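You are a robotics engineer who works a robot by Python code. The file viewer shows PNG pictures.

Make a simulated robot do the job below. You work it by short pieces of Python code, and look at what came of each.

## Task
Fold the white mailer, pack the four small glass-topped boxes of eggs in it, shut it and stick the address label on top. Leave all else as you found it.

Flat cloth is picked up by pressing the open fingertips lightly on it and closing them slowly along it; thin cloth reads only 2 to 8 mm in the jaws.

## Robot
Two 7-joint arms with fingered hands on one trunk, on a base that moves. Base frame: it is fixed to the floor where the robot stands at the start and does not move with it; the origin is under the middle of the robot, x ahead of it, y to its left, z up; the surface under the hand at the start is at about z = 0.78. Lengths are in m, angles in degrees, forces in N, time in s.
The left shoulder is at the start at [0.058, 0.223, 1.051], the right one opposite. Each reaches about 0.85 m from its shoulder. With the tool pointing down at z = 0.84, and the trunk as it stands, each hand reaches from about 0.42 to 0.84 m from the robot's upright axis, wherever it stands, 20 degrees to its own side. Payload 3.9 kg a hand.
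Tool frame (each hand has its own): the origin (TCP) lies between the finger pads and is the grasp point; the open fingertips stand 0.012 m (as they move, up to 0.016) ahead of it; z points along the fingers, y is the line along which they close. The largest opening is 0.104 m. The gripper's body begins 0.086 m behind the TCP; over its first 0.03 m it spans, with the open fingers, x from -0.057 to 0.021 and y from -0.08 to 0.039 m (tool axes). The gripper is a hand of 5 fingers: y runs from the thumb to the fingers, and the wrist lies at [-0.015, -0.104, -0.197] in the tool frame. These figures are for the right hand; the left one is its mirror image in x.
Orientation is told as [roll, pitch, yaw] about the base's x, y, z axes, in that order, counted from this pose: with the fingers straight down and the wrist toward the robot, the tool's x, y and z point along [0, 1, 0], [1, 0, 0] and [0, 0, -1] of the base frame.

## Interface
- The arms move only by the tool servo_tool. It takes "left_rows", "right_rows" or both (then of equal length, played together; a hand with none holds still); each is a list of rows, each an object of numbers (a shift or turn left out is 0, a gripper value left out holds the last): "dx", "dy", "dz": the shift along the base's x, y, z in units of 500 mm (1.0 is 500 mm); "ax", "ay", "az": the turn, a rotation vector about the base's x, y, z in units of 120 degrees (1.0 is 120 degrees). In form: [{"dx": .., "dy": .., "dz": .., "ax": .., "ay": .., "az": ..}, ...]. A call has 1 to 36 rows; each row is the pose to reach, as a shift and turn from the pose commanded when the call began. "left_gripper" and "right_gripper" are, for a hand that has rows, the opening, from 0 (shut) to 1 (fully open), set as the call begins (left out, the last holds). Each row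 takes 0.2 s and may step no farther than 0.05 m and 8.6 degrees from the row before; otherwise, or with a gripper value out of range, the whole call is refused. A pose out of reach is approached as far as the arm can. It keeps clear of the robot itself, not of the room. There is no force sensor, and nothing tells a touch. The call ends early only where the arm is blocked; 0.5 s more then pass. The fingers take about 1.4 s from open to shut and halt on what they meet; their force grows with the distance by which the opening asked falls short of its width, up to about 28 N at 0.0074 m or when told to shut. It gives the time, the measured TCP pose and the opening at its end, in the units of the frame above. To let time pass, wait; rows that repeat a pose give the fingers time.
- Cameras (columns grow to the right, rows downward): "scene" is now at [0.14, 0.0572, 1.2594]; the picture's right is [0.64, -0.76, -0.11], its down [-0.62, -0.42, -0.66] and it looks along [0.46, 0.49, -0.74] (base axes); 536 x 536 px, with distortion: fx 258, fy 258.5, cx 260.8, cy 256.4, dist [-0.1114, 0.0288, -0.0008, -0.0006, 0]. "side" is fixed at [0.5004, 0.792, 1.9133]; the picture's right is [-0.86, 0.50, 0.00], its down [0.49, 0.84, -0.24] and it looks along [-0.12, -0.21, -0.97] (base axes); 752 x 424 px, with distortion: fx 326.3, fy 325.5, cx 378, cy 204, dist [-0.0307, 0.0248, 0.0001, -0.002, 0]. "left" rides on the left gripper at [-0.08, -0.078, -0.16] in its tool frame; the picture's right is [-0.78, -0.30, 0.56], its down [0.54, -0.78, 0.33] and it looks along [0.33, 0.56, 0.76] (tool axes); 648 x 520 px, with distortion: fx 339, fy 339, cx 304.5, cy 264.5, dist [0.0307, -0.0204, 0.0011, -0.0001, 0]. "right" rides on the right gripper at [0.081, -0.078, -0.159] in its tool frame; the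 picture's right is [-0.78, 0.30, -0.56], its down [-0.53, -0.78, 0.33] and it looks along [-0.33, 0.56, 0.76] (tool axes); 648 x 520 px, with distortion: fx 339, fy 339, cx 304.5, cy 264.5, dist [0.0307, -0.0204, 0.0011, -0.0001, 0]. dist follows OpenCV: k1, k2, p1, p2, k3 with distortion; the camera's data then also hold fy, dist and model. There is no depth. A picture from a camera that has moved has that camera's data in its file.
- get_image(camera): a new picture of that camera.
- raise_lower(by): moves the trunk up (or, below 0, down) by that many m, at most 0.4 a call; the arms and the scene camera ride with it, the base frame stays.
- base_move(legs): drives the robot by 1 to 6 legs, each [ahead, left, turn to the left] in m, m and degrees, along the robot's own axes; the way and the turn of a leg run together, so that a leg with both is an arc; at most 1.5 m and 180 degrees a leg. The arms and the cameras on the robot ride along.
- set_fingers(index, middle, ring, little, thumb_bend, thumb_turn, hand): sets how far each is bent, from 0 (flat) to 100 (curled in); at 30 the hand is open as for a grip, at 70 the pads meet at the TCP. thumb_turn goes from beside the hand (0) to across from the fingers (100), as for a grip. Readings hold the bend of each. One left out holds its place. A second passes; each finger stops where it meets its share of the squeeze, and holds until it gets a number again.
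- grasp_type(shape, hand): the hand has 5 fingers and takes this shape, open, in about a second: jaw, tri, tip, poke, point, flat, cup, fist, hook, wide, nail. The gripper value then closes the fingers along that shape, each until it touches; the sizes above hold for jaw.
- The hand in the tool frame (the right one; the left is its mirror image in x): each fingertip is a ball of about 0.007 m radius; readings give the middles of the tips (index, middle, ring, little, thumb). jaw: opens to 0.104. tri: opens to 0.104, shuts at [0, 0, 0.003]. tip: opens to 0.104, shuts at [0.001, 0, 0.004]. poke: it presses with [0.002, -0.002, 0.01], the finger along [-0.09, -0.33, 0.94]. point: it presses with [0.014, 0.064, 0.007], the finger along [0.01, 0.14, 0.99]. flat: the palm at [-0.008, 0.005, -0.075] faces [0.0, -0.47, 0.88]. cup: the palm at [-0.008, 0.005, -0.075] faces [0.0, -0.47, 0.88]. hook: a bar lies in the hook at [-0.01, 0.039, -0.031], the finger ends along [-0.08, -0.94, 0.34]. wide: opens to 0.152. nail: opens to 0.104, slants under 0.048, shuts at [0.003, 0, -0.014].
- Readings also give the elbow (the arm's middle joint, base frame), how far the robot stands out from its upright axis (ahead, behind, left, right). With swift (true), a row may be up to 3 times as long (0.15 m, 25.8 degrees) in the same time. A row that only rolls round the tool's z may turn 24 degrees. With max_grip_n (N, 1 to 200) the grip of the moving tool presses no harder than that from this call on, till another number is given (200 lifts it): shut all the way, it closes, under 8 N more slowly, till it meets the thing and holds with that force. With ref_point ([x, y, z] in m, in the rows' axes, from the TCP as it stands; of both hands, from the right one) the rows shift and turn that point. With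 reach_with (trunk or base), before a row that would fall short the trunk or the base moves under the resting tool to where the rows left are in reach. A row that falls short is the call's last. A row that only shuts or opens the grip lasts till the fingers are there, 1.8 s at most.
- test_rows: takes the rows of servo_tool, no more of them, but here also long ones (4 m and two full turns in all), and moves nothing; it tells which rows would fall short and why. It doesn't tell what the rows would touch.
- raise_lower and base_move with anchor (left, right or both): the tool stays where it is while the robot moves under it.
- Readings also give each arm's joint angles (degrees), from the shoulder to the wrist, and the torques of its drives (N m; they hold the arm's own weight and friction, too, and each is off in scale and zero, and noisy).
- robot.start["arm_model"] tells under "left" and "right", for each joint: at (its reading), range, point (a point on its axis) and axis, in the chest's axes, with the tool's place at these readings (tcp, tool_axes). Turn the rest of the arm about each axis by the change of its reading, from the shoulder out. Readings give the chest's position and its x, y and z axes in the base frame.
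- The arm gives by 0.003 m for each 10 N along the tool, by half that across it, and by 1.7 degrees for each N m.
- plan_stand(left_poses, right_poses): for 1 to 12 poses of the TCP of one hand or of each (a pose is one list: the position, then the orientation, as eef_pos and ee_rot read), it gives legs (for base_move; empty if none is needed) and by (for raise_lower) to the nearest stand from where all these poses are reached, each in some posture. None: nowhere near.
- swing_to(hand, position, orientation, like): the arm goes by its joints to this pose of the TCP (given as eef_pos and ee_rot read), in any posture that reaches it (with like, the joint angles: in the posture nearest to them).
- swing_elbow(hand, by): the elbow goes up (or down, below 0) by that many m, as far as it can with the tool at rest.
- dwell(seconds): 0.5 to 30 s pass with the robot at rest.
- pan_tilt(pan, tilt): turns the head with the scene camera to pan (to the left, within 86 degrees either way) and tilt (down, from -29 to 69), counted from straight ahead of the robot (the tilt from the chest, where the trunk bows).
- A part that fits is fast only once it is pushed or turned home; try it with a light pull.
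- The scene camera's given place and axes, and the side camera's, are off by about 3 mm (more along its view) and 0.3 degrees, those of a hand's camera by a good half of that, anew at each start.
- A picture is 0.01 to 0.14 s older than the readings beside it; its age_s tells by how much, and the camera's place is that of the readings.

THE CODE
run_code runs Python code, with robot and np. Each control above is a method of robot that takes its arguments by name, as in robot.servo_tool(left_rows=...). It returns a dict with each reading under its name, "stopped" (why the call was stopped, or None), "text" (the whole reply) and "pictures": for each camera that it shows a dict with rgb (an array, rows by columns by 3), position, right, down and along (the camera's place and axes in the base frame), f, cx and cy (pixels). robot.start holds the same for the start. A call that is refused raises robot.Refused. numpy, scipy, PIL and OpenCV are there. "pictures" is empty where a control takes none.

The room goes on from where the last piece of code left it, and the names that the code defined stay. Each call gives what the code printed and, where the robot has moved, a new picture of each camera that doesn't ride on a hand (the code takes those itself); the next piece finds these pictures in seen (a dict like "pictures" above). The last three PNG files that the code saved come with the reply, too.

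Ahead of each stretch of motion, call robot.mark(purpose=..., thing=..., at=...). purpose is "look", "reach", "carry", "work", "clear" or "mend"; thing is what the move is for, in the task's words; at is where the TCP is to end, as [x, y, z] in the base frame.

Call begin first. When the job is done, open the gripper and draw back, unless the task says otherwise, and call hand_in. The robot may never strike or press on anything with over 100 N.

Request:
begin()

```text
The code runs in /workdir/runs/start0.
t: 0.0
left_eef_pos: [0.3683, 0.3877, 0.9661]
left_ee_rot: [-0.2, 0.1, -0.1]
left_grip_width: 0.1035
left_shape: jaw
left_bend: [30.0, 30.0, 30.0, 30.0, 30.0, 97.0]
left_fingertips: [[-0.006, 0.0583, 0.003], [0.0111, 0.0594, 0.004], [0.0275, 0.0597, 0.0002], [0.043, 0.0573, -0.0194], [-0.0006, -0.0591, 0.0028]]
left_joint angles: [22.4, 68.6, 29.4, 131.7, 77.4, -105.4, 30.2]
left_joint torques: [5.09, 11.56, 4.71, 0.25, -0.41, 0.66, 0.01]
left_elbow: [0.0994, 0.5317, 0.9454]
right_eef_pos: [0.4924, 0.0629, 0.9691]
right_ee_rot: [-0.1, 0.1, 0.0]
right_grip_width: 0.1039
right_shape: jaw
right_bend: [30.0, 30.0, 30.0, 30.0, 30.0, 97.0]
right_fingertips: [[0.0064, 0.0583, 0.0026], [-0.0111, 0.0593, 0.0044], [-0.0278, 0.0596, 0.0001], [-0.0435, 0.057, -0.019], [0.0002, -0.0599, 0.0022]]
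right_joint angles: [103.7, 6.9, -73.3, 98.6, -121.6, 104.9, -97.4]
right_joint torques: [23.35, 0.46, 9.21, 0.11, -0.7, -0.06, 0.03]
right_elbow: [0.3831, -0.2448, 1.0755]
trunk travel left (down, up): [-0.175, 0.216]
robot x, y, heading: [0.0017, 0.0, 0.0]
stands out: [0.569, 0.424, 0.61, 0.301]
chest position: [0.0196, 0.0028, 1.0568]
chest axes: [[0.9858, -0.0004, -0.1679], [0.0, 1.0, -0.0021], [0.1679, 0.0021, 0.9858]]
head pan, tilt: [40.2, 40.8]
at 0 s; pictures: scene, side
```

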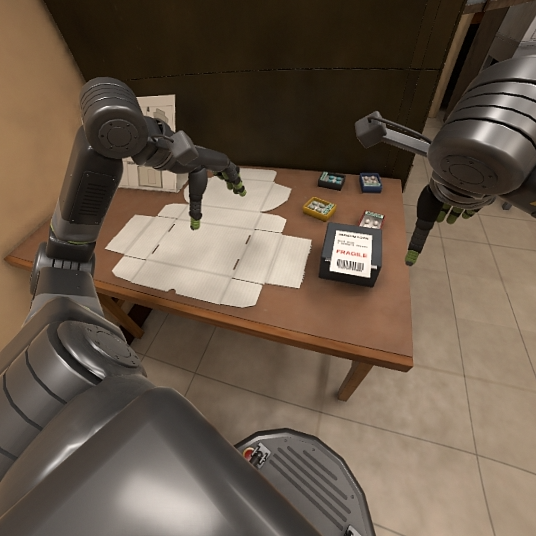

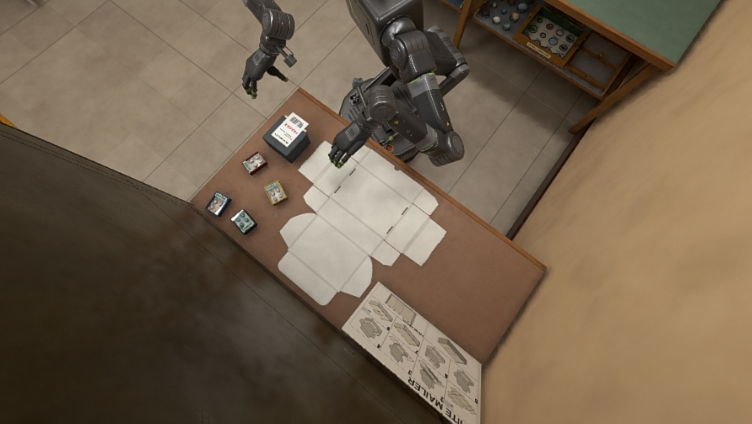

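```python
import numpy as np, cv2, os
from PIL import Image
print(os.getcwd())
print(robot.start.keys())
P=robot.start['pictures']
for k,v in P.items():
    print(k,{a:(b if a!='rgb' else b.shape) for a,b in v.items()})
def save(img,name,crop=None,s=1):
    if isinstance(img,dict): img=img['rgb']
    if crop is not None:
        x0,y0,x1,y1=crop; img=img[y0:y1,x0:x1]
    if s!=1: img=cv2.resize(img,None,fx=s,fy=s,interpolation=cv2.INTER_CUBIC)
    Image.fromarray(np.ascontiguousarray(img)).save(name)
print(robot.start['arm_model'])
L=robot.get_image(camera='left'); R=robot.get_image(camera='right')
print(L.keys(), L['text'])
save(P['side'],'side_z.png',(180,80,560,424),3)
save(L['pictures']['left'],'l.png',None,1.5)
save(R['pictures']['right'],'r.png',None,1.5)
```

```text
/workdir/runs/start0
dict_keys(['stopped', 'text', 't', 'left_eef_pos', 'left_ee_rot', 'left_grip_width', 'left_shape', 'left_bend', 'left_fingertips', 'left_joint angles', 'left_joint torques', 'left_elbow', 'right_eef_pos', 'right_ee_rot', 'right_grip_width', 'right_shape', 'right_bend', 'right_fingertips', 'right_joint angles', 'right_joint torques', 'right_elbow', 'trunk travel left (down, up)', 'robot x, y, heading', 'stands out', 'chest position', 'chest axes', 'head pan, tilt', 'pictures', 'arm_model'])
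scene {'position': array([0.14  , 0.0572, 1.2594]), 'right': array([ 0.6365, -0.7638, -0.1068]), 'down': array([-0.6192, -0.4235, -0.6612]), 'along': array([ 0.4599,  0.487 , -0.7425]), 'f': 258.0, 'cx': 260.8, 'cy': 256.4, 'fy': 258.5, 'dist': array([-0.1114,  0.0288, -0.0008, -0.0006,  0.    ]), 'model': 'radial', 'age_s': 0.024, 'rgb': (536, 536, 3)}
right {'position': array([0.414 , 0.1442, 1.1283]), 'right': array([ 0.2942, -0.7761,  0.5577]), 'down': array([-0.778 , -0.5333, -0.332 ]), 'along': array([ 0.5552, -0.3362, -0.7607]), 'f': 339.0, 'cx': 304.5, 'cy': 264.5, 'fy': 339.0, 'dist': array([ 0.0307, -0.0204,  0.0011, -0.0001,  0.    ]), 'model': 'radial', 'age_s': 0.05, 'rgb': (520, 648, 3)}
left {'position': array([0.2928, 0.3083, 1.1265]), 'right': array([-0.2963, -0.7765, -0.5561]), 'down': array([-0.7777,  0.5341, -0.3314]), 'along': array([ 0.5544,  0.3343, -0.7622]), 'f': 339.0, 'cx': 304.5, 'cy': 264.5, 'fy': 339.0, 'dist': array([ 0.0307, -0.0204,  0.0011, -0.0001,  0.    ]), 'model': 'radial', 'age_s': 0.048, 'rgb': (520, 648, 3)}
side {'position': array([0.5004, 0.792 , 1.9133]), 'right': array([-0.8643,  0.503 ,  0.    ]), 'down': array([ 0.4882,  0.839 , -0.2402]), 'along': array([-0.1208, -0.2076, -0.9707]), 'f': 326.3, 'cx': 378.0, 'cy': 204.0, 'fy': 325.5, 'dist': array([-0.0307,  0.0248,  0.0001, -0.002 ,  0.    ]), 'model': 'radial', 'age_s': 0.026, 'rgb': (424, 752, 3)}
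{'left': {'at': [22.4, 68.58, 29.38, 131.74, 77.43, -105.45, 30.24], 'range': [[-66.0, 170.0], [-23.0, 147.0], [-147.0, 147.0], [2.0, 144.0], [-164.0, 164.0], [-115.0, 115.0], [-172.0, 172.0]], 'point': [[0.0385, 0.1513, 0.0008], [0.0384, 0.2208, 0.0009], [0.0521, 0.3124, -0.0321], [0.0967, 0.5296, -0.0939], [0.1437, 0.4987, -0.0127], [0.2214, 0.3984, 0.1492], [0.2614, 0.3985, 0.1115]], 'axis': [[0.0004, -1.0, -0.0021], [0.924, -0.0005, 0.3823], [-0.1393, -0.9317, 0.3355], [0.7636, -0.3167, -0.5627], [-0.3777, 0.4877, -0.7871], [-0.345, -0.863, -0.3691], [-0.7276, -0.0026, 0.686]], 'slides': [False, False, False, False, False, False, False], 'tcp': [0.3575, 0.384, -0.0277], 'tool_axes': [[-0.0006, 1.0, 0.0032], [0.9858, 0.0, 0.1682], [0.1682, 0.0032, -0.9857]]}, 'right': {'at': [103.69, 6.94, -73.32, 98.64, -121.6, 104.86, -97.39], 'range': [[-66.0, 170.0], [-23.0, 147.0], [-147.0, 147.0], [2.0, 144.0], [-164.0, 164.0], [-115.0, 115.0], [-172.0, 172.0]], 'point': [[0.0386, -0.1558, 0.0001], [0.0386, -0.2253, 0.0], [0.1333, -0.2372, 0.0232], [0.3553, -0.2459, 0.0835], [0.3647, -0.1527, 0.1151], [0.3438, 0.0442, 0.1705], [0.3838, 0.0443, 0.1328]], 'axis': [[0.0004, -1.0, -0.0021], [0.238, 0.0021, -0.9713], [0.9642, -0.1209, 0.236], [-0.2615, -0.287, 0.9215], [-0.1015, 0.9577, 0.2694], [-0.6805, 0.1306, -0.721], [0.7274, 0.0024, -0.6862]], 'slides': [False, False, False, False, False, False, False], 'tcp': [0.4799, 0.0598, -0.0063], 'tool_axes': [[-0.0003, 1.0, 0.0031], [0.9858, -0.0002, 0.168], [0.168, 0.0031, -0.9858]]}}
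dict_keys(['stopped', 'text', 'taken', 'pictures']) taken
at 0 s; pictures: side_z.png, l.png, r.png
```

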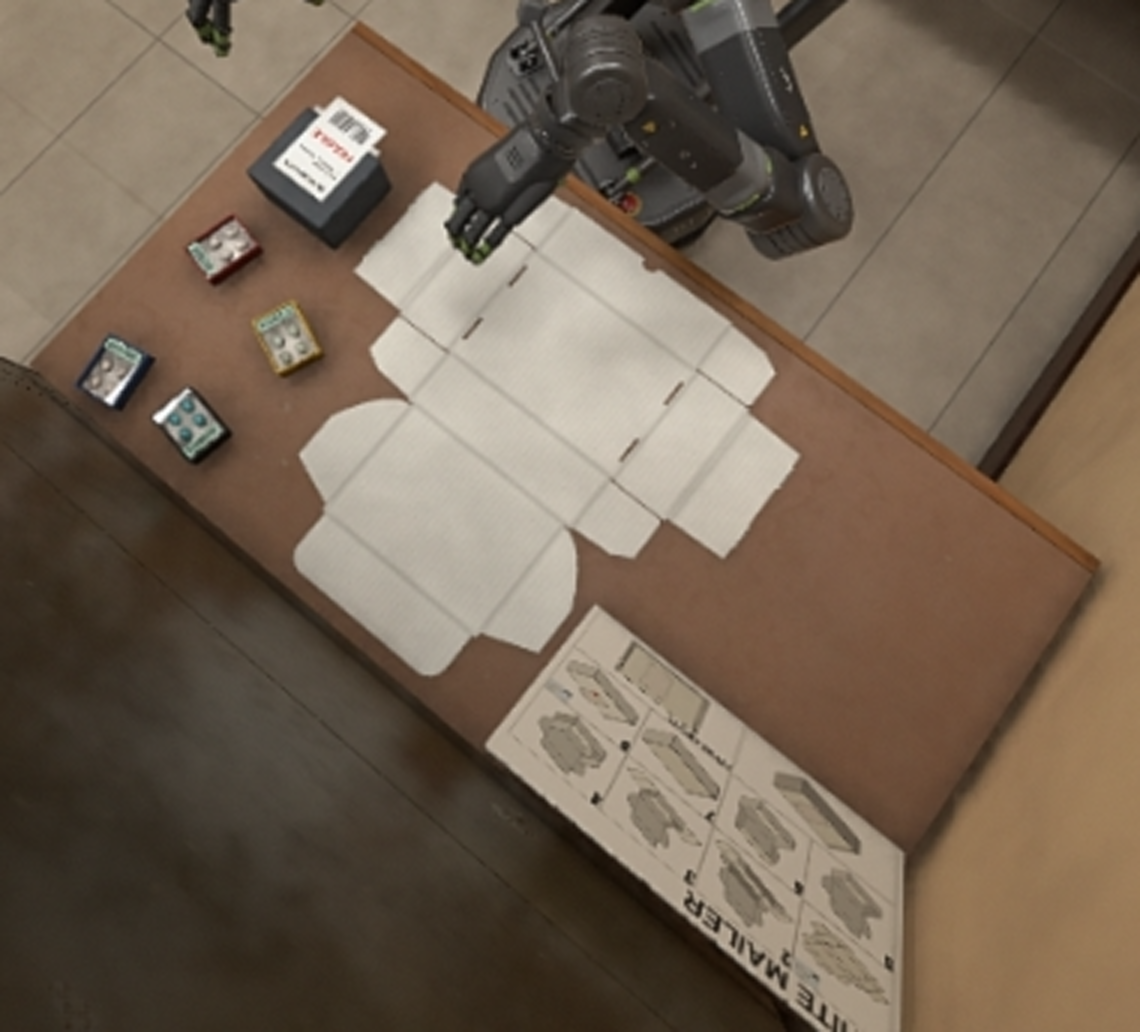

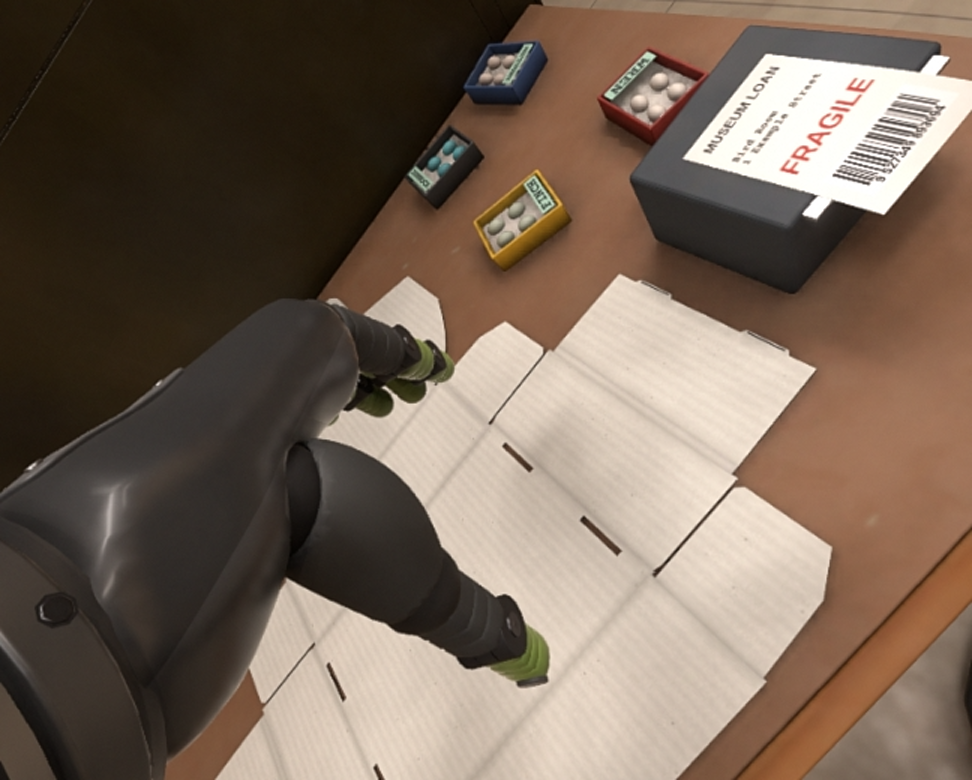

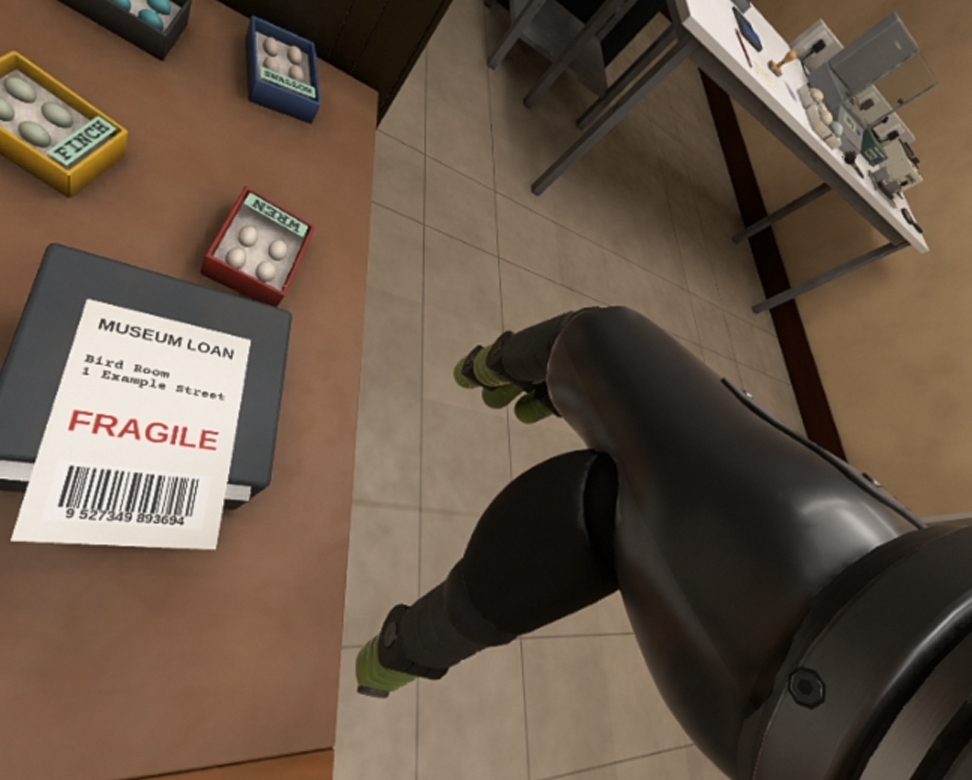

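```python
def K(c): return np.array([[c['f'],0,c['cx']],[0,c.get('fy',c['f']),c['cy']],[0,0,1.]])
def RM(c): return np.array([c['right'],c['down'],c['along']],float)
def proj(c,X):
    X=np.asarray(X,float); sh=X.shape[:-1]
    Y=(X.reshape(-1,3)-c['position'])@RM(c).T
    z=np.where(Y[:,2]>1e-4,Y[:,2],1e-4)
    x=Y[:,0]/z;y=Y[:,1]/z
    k1,k2,p1,p2,k3=c['dist']; r2=x*x+y*y
    d=1+k1*r2+k2*r2**2+k3*r2**3
    xd=x*d+2*p1*x*y+p2*(r2+2*x*x); yd=y*d+p1*(r2+2*y*y)+2*p2*x*y
    u=c['f']*xd+c['cx']; v=c.get('fy',c['f'])*yd+c['cy']
    bad=(Y[:,2]<=1e-4)|(r2>3.2)
    u[bad]=-1000;v[bad]=-1000
    return np.stack([u,v],-1).reshape(sh+(2,))
def ray(c,uv):
    uv=np.asarray(uv,float).reshape(-1,1,2)
    n=cv2.undistortPointsIter(uv,K(c),np.asarray(c['dist'],float),None,None,(3,100,1e-9)).reshape(-1,2)
    d=np.c_[n,np.ones(len(n))]@RM(c)
    return d/np.linalg.norm(d,axis=1,keepdims=True)
def onz(c,uv,z):
    d=ray(c,uv); t=(z-c['position'][2])/d[:,2]
    return np.squeeze(c['position']+d*t[:,None])
def tri(obs):
    A=np.zeros((3,3));b=np.zeros(3)
    for c,uv in obs:
        d=ray(c,uv)[0]; M=np.eye(3)-np.outer(d,d); A+=M;b+=M@c['position']
    X=np.linalg.solve(A,b)
    return X,[np.round(proj(c,X)-np.array(uv),1) for c,uv in obs]
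def ortho(c,o,ex,ey,xr,yr,res=0.001):
    # picture: columns along ex, rows along -ey
    xs=np.arange(xr[0],xr[1],res); ys=np.arange(yr[1],yr[0],-res)
    X=np.asarray(o)+xs[None,:,None]*np.asarray(ex)+ys[:,None,None]*np.asarray(ey)
    uv=proj(c,X).astype(np.float32)
    return cv2.remap(c['rgb'],uv[...,0],uv[...,1],cv2.INTER_CUBIC)
P0=dict(P); P0['left']=L['pictures']['left']; P0['right']=R['pictures']['right']
np.set_printoptions(precision=4,suppress=True,linewidth=150)
# table corner & blank corners
print(tri([(P0['scene'],(413,366)),(P0['side'],(180+357/3,80+23/3))]))
print(tri([(P0['scene'],(312,239.5)),(P0['side'],(180+355/3,80+270/3)),(P0['left'],(620/1.5,274/1.5))]))
print(tri([(P0['scene'],(301,289)),(P0['side'],(180+435/3,80+181/3)),(P0['left'],(816/1.5,369/1.5))]))
print(onz(P0['side'],[(180+357/3,80+23/3),(180+1100/3,80+565/3),(180+30/3,80+360/3)],0.78))
# sheet
print(onz(P0['side'],[(180+597/3,80+604/3),(180+905/3,80+853/3)],0.78))
save(P0['scene'],'scene_z.png',(80,80,420,380),3)
src=np.float32([[180+486/3,80+745/3],[180+597/3,80+604/3],[180+905/3,80+853/3],[180+900/3,80+1090/3]])
dst=np.float32([[1100,50],[1100,850],[50,850],[50,50]])
H=cv2.getPerspectiveTransform(src,dst)
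save(cv2.warpPerspective(P0['side']['rgb'],H,(1150,900),flags=cv2.INTER_CUBIC),'sheet.png')
```

```text
(array([ 0.3908, -0.0205,  0.7769]), [array([-1.2,  0.3]), array([-0.5, -0.3])])
(array([0.5476, 0.2931, 0.7891]), [array([-0.2,  0.6]), array([-0.3, -0.3]), array([-1.6,  0.2])])
(array([0.4098, 0.2358, 0.7837]), [array([-1. ,  0.1]), array([-0.7, -0. ]), array([1.2, 0.4])])
[[ 0.3899 -0.0162  0.78  ]
 [-0.028   1.0395  0.78  ]
 [ 0.9374  0.1959  0.78  ]]
[[0.4923 0.785  0.78  ]
 [0.3384 1.1777 0.78  ]]
at 0 s; pictures: scene_z.png, sheet.png
```

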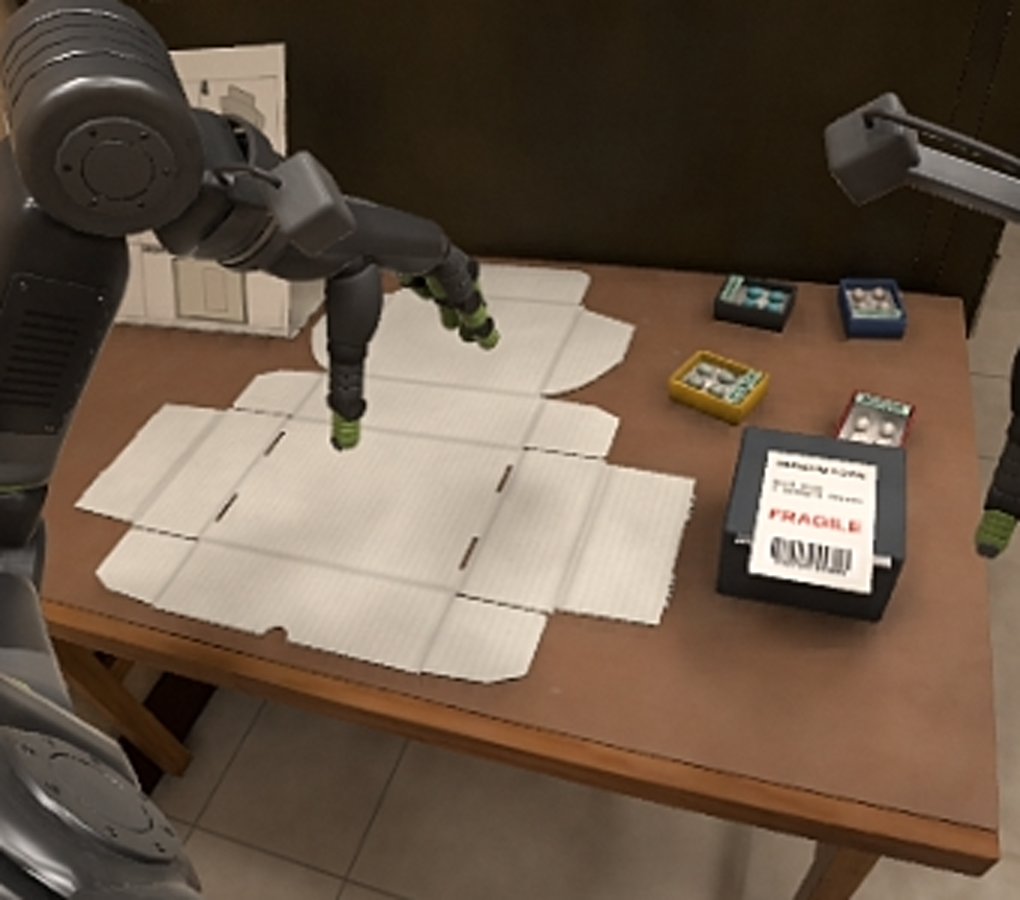

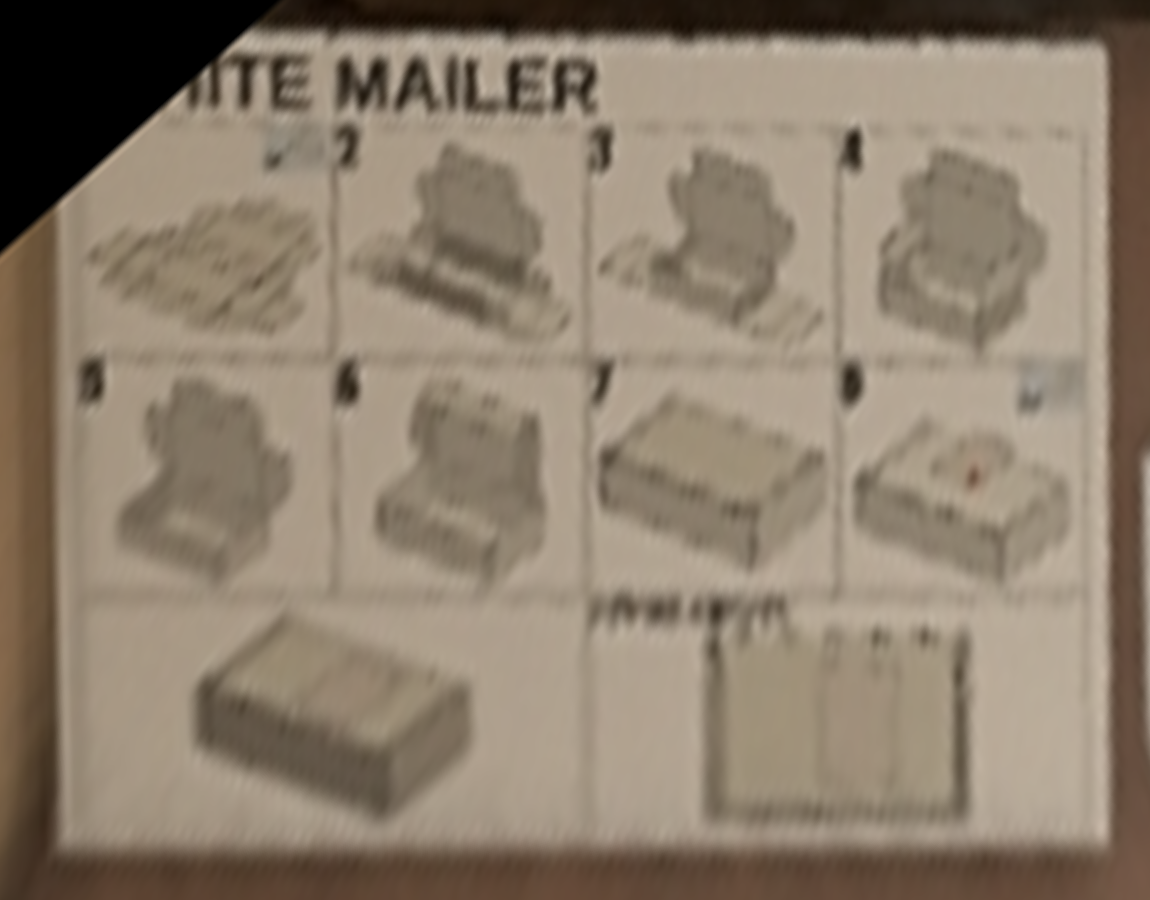

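```python
th=np.radians(21.6)
EF=np.array([np.cos(th),np.sin(th),0]); EL=np.array([-np.sin(th),np.cos(th),0]); 
O0=np.array([0,0,0.783])
def grid(img,xr,yr,res,step=0.05):
    img=img.copy()
    for x in np.arange(np.ceil(xr[0]/step)*step,xr[1],step):
        u=int(round((x-xr[0])/res)); cv2.line(img,(u,0),(u,8),(0,255,255),1); cv2.putText(img,'%.2f'%x,(u-14,20),0,0.35,(0,255,255),1)
    for y in np.arange(np.ceil(yr[0]/step)*step,yr[1],step):
        v=int(round((yr[1]-y)/res)); cv2.line(img,(0,v),(8,v),(0,255,255),1); cv2.putText(img,'%.2f'%y,(10,v+4),0,0.35,(0,255,255),1)
    return img
xr=(-0.8,0.2);yr=(0.3,1.0)
for k in ['side','scene','left']:
    save(grid(ortho(P0[k],O0,-EL,EF,xr,yr,0.0008),xr,yr,0.0008),'o_%s.png'%k)
```

```text
at 0 s; pictures: o_side.png, o_scene.png, o_left.png
```

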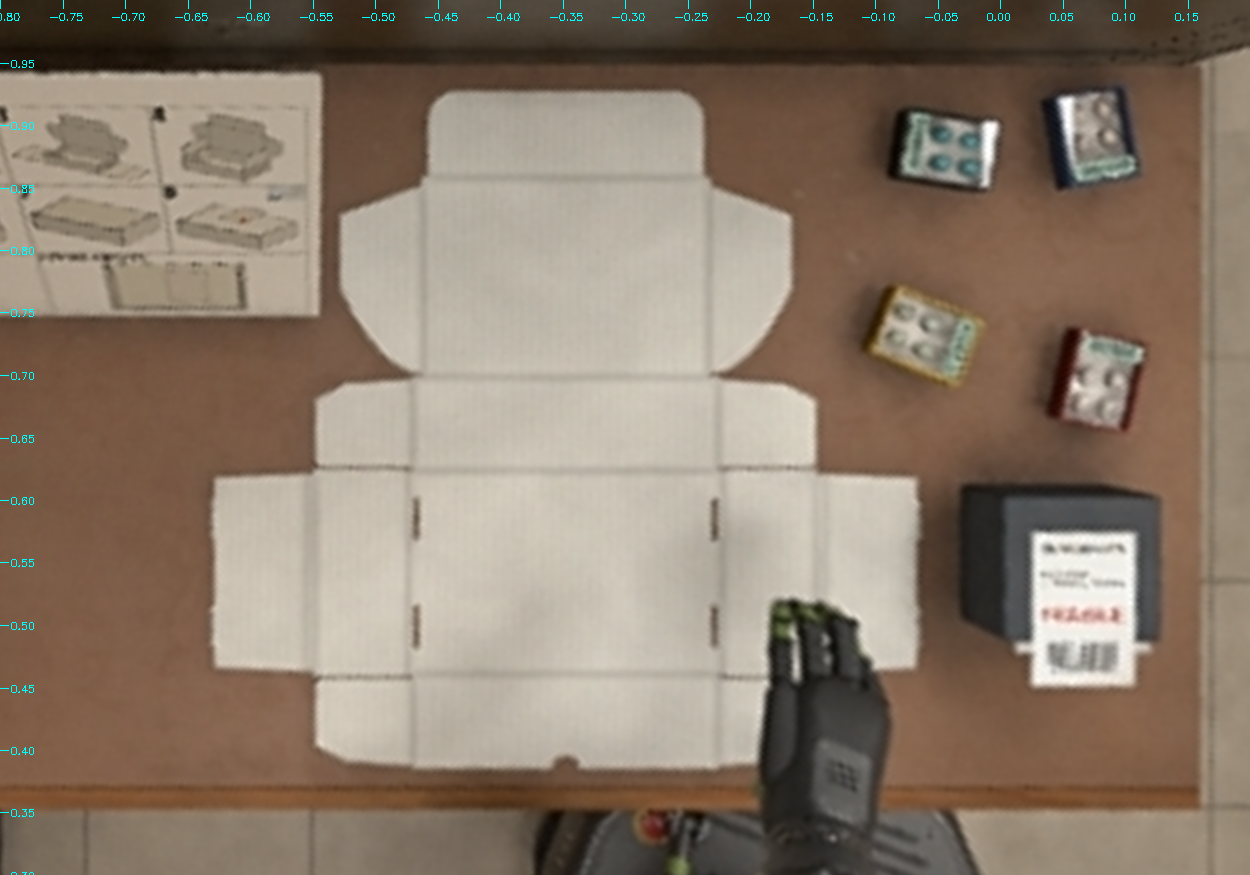

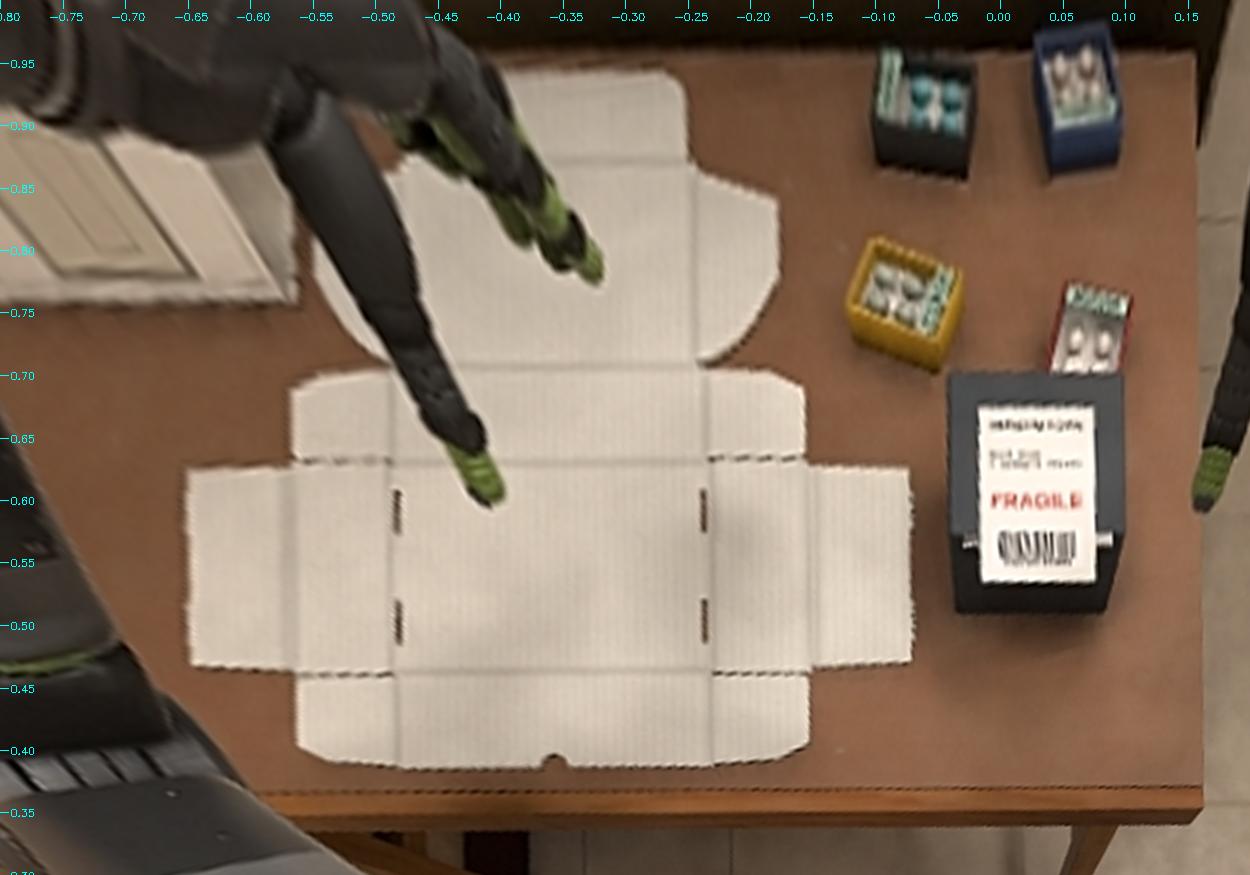

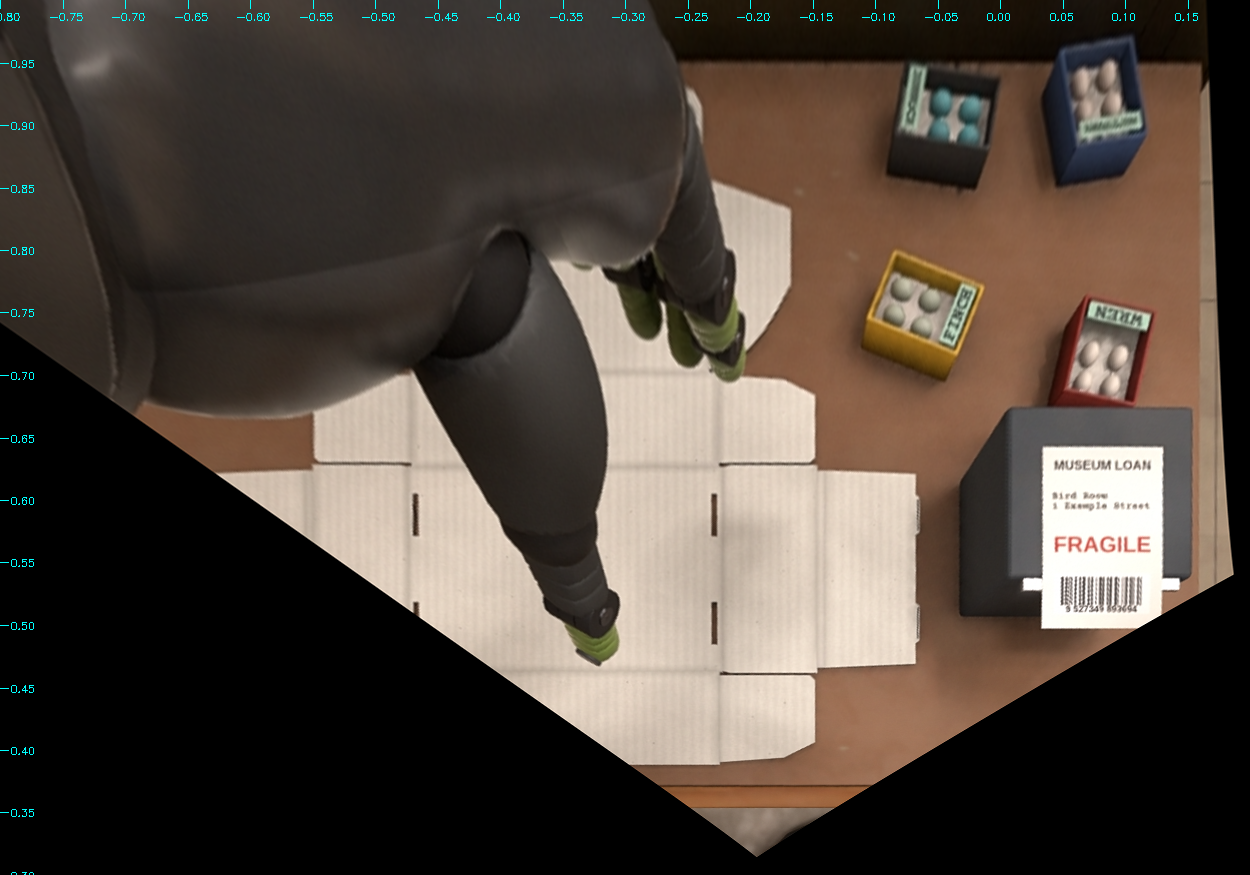

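```python
import time
a=cv2.resize(P0['left']['rgb'][385:475,290:380],None,fx=6,fy=6,interpolation=cv2.INTER_CUBIC)
b=cv2.resize(P0['right']['rgb'][390:480,225:315],None,fx=6,fy=6,interpolation=cv2.INTER_CUBIC)
c=cv2.resize(P0['left']['rgb'][200:290,220:310],None,fx=6,fy=6,interpolation=cv2.INTER_CUBIC)
d=cv2.resize(P0['right']['rgb'][205:295,295:385],None,fx=6,fy=6,interpolation=cv2.INTER_CUBIC)
save(np.vstack([np.hstack([a,b]),np.hstack([c,d])]),'tips.png')
save(P0['left'],'edge.png',(320,170,570,470),4)
save(P0['scene'],'sc_hand.png',(120,100,270,240),7)
print([m for m in dir(robot) if not m.startswith('_')])
```

```text
['Refused', 'start']
at 0 s; pictures: tips.png, edge.png, sc_hand.png
```

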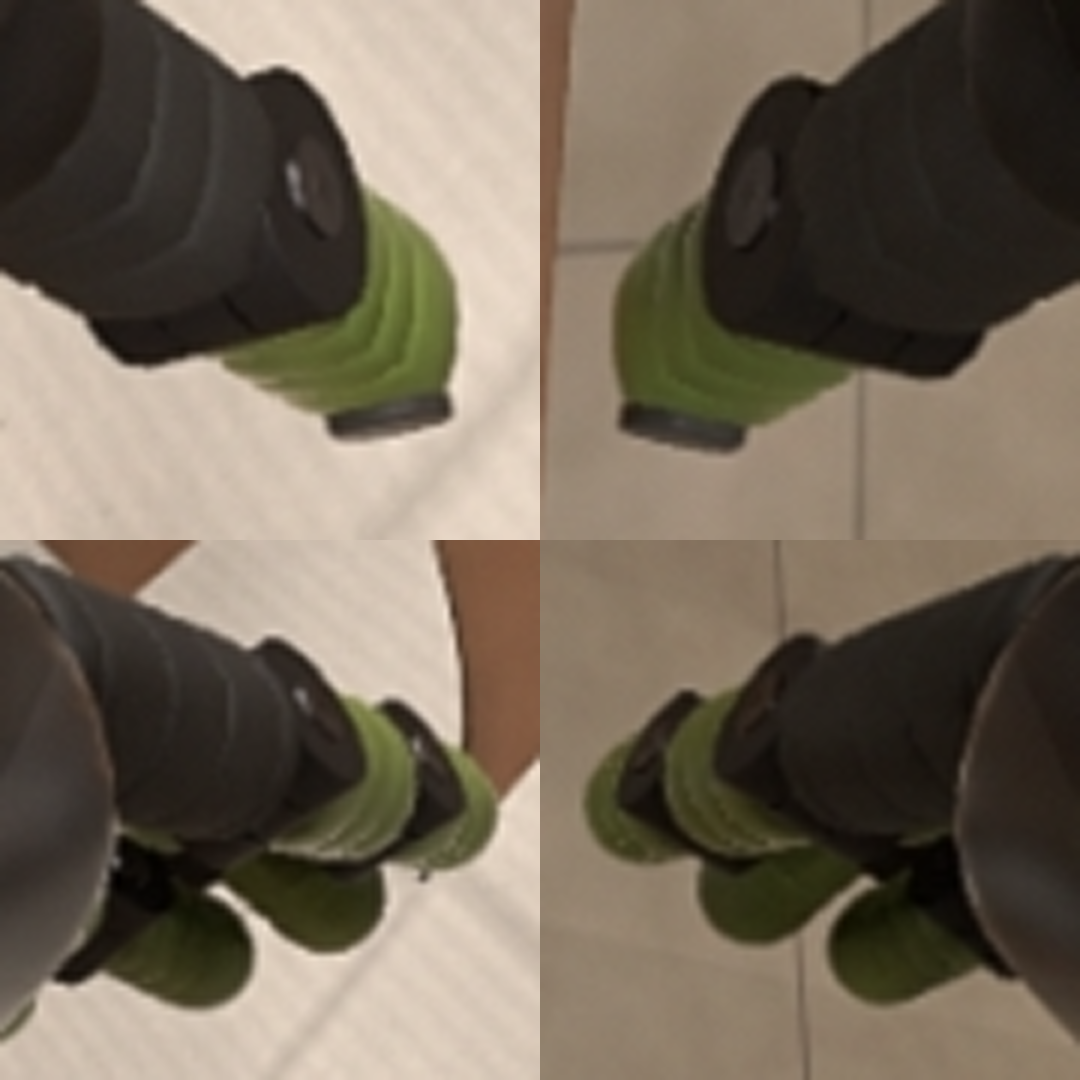

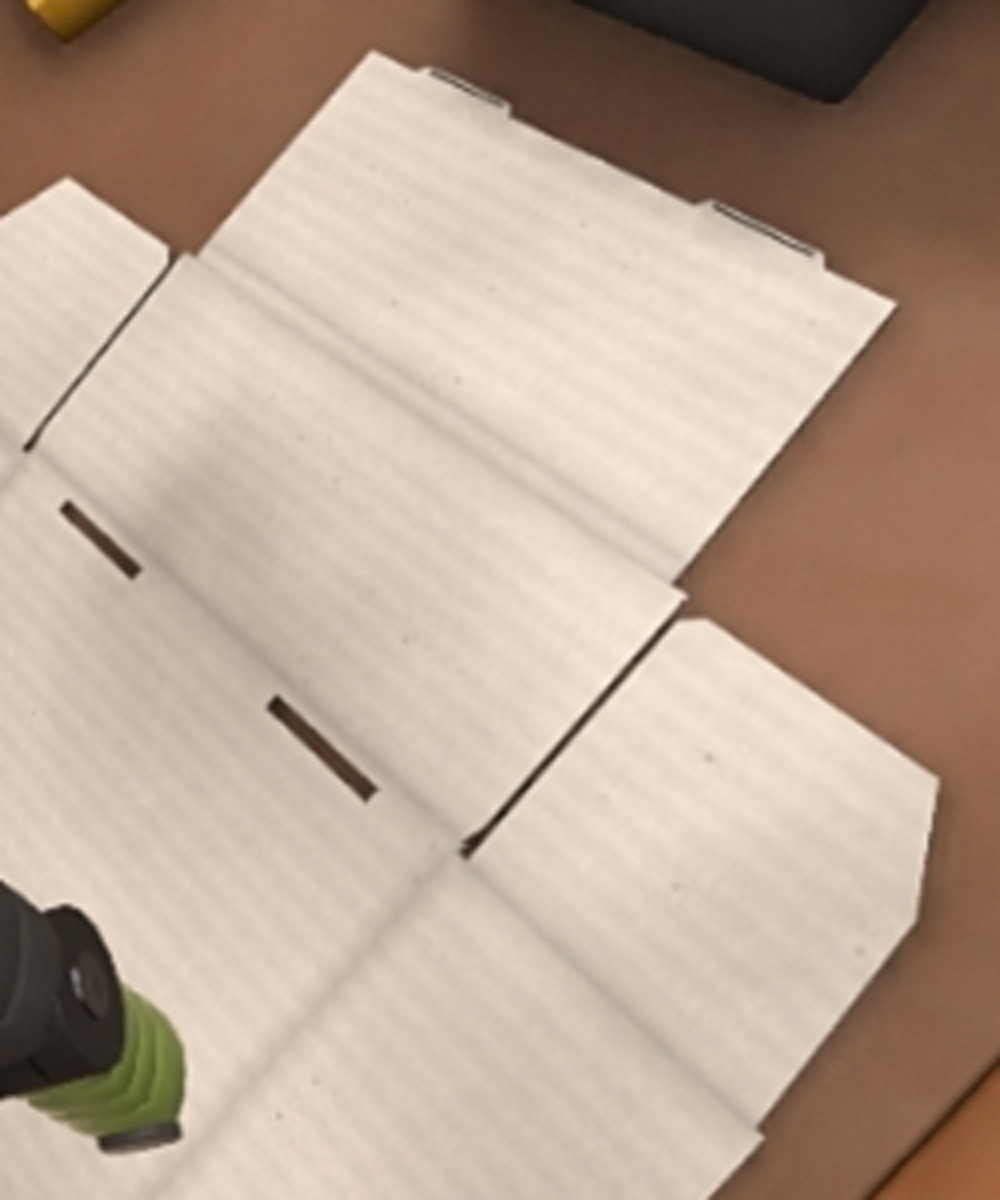

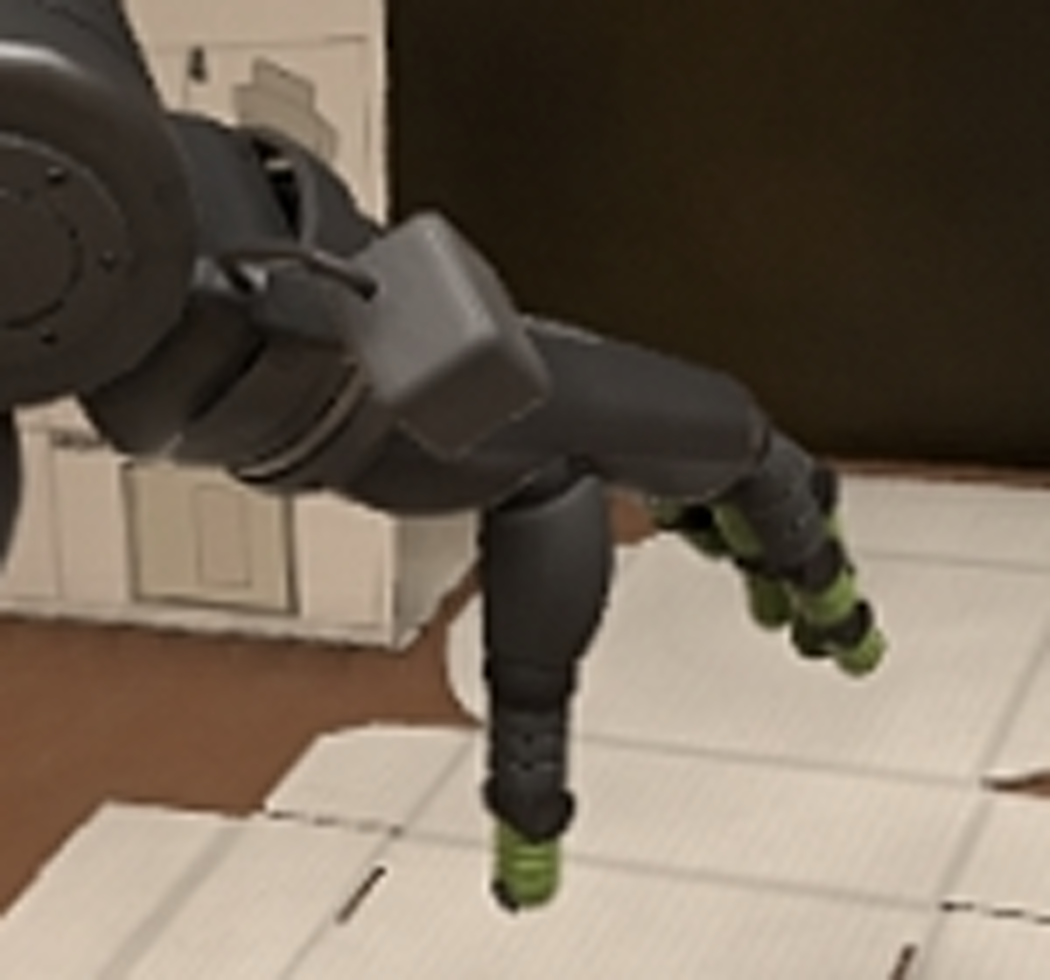

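```python
from scipy.spatial.transform import Rotation as Rot
def toT(X):
    X=np.asarray(X,float); return np.stack([-(X@EL),X@EF,X[...,2]],-1)
def fromT(t):
    t=np.asarray(t,float); return -t[...,0:1]*EL+t[...,1:2]*EF+t[...,2:3]*np.array([0,0,1.])
save(P0['side'],'wall.png',(300,0,752,300),2.5)
print('baseboard',toT(onz(P0['side'],[(509,234),(545,183),(578,137)],0.0)))
print('table left end',toT(onz(P0['side'],[(546,268),(484,362)],0.78)))
R0=np.array([[0,1,0],[1,0,0],[0,0,-1.]]).T
def rotm(rpy): return Rot.from_euler('xyz',rpy,degrees=True).as_matrix()@R0
def torpy(Rm): return Rot.from_matrix(Rm@R0.T).as_euler('xyz',degrees=True)
st=robot.start
for h,pts in [('right',[(225+(622-540)/6,390+415/6),(225+(745-540)/6,390+440/6)]),('left',[(290+452/6,385+410/6),(290+330/6,385+432/6)])]:
    Rm=rotm(st[h+'_ee_rot']); p=np.array(st[h+'_eef_pos']); c=P0[h]
    o=Rm.T@(c['position']-p); d=ray(c,pts)@Rm
    print(h,'cam',o)
    for zz in [0.005,0.008,0.011,0.014]:
        print(zz,[o+dd*(zz-o[2])/dd[2] for dd in d])
AM=st['arm_model']
def fk(h,q,allp=False):
    m=AM[h]; T=np.eye(4); pts=[];axs=[]
    for i in range(7):
        a=np.array(m['axis'][i]);a/=np.linalg.norm(a); p=np.array(m['point'][i])
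        pts.append(T[:3,:3]@p+T[:3,3]); axs.append(T[:3,:3]@a)
        Rm=Rot.from_rotvec(a*np.radians(q[i]-m['at'][i])).as_matrix()
        E=np.eye(4);E[:3,:3]=Rm;E[:3,3]=p-Rm@p; T=T@E
    pos=T[:3,:3]@np.array(m['tcp'])+T[:3,3]; Rm=T[:3,:3]@np.array(m['tool_axes']).T
    return (pos,Rm,np.array(pts),np.array(axs)) if allp else (pos,Rm)
for h in ['left','right']:
    pos,Rm,pts,axs=fk(h,AM[h]['at'],True)
    print(h,'joint pts in tool',(pts-pos)@Rm,'ax7',axs[6]@Rm, np.linalg.norm(np.diff(pts,axis=0),axis=1))
```

```text
baseboard [[-0.9854  0.0476  0.    ]
 [-0.9898 -0.361   0.    ]
 [-0.9974 -0.7631  0.    ]]
table left end [[-0.9744  0.3571  0.78  ]
 [-0.9724  0.7377  0.78  ]]
right cam [ 0.081  -0.0787 -0.1592]
0.005 [array([ 0.0052, -0.0696,  0.005 ]), array([-0.0054, -0.0681,  0.005 ])]
0.008 [array([ 0.0038, -0.0695,  0.008 ]), array([-0.007 , -0.0679,  0.008 ])]
0.011 [array([ 0.0024, -0.0693,  0.011 ]), array([-0.0086, -0.0677,  0.011 ])]
0.014 [array([ 0.0011, -0.0691,  0.014 ]), array([-0.0102, -0.0675,  0.014 ])]
left cam [-0.0801 -0.0756 -0.16  ]
0.005 [array([-0.0018, -0.064 ,  0.005 ]), array([ 0.009 , -0.0621,  0.005 ])]
0.008 [array([-0.0004, -0.0638,  0.008 ]), array([ 0.0106, -0.0619,  0.008 ])]
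0.011 [array([ 0.0011, -0.0635,  0.011 ]), array([ 0.0122, -0.0617,  0.011 ])]
0.014 [array([ 0.0025, -0.0633,  0.014 ]), array([ 0.0138, -0.0614,  0.014 ])]
left joint pts in tool [[-0.2324 -0.3097 -0.0825]
 [-0.1629 -0.3098 -0.0824]
 [-0.0714 -0.3018 -0.0473]
 [ 0.1455 -0.2682  0.0219]
 [ 0.1149 -0.2082 -0.0504]
 [ 0.015  -0.1044 -0.1972]
 [ 0.015  -0.0713 -0.1533]] ax7 [ 0.     -0.6019 -0.7986] [0.0695 0.0983 0.2302 0.0988 0.2057 0.055 ]
right joint pts in tool [[-0.2154 -0.4339 -0.0811]
 [-0.2849 -0.4339 -0.0812]
 [-0.2968 -0.3367 -0.0882]
 [-0.3054 -0.1077 -0.1104]
 [-0.2121 -0.0931 -0.1397]
 [-0.015  -0.1045 -0.1972]
 [-0.015  -0.0714 -0.1533]] ax7 [0.0001 0.6018 0.7987] [0.0695 0.0982 0.2302 0.0989 0.2056 0.055 ]
at 0 s; pictures: wall.png
```

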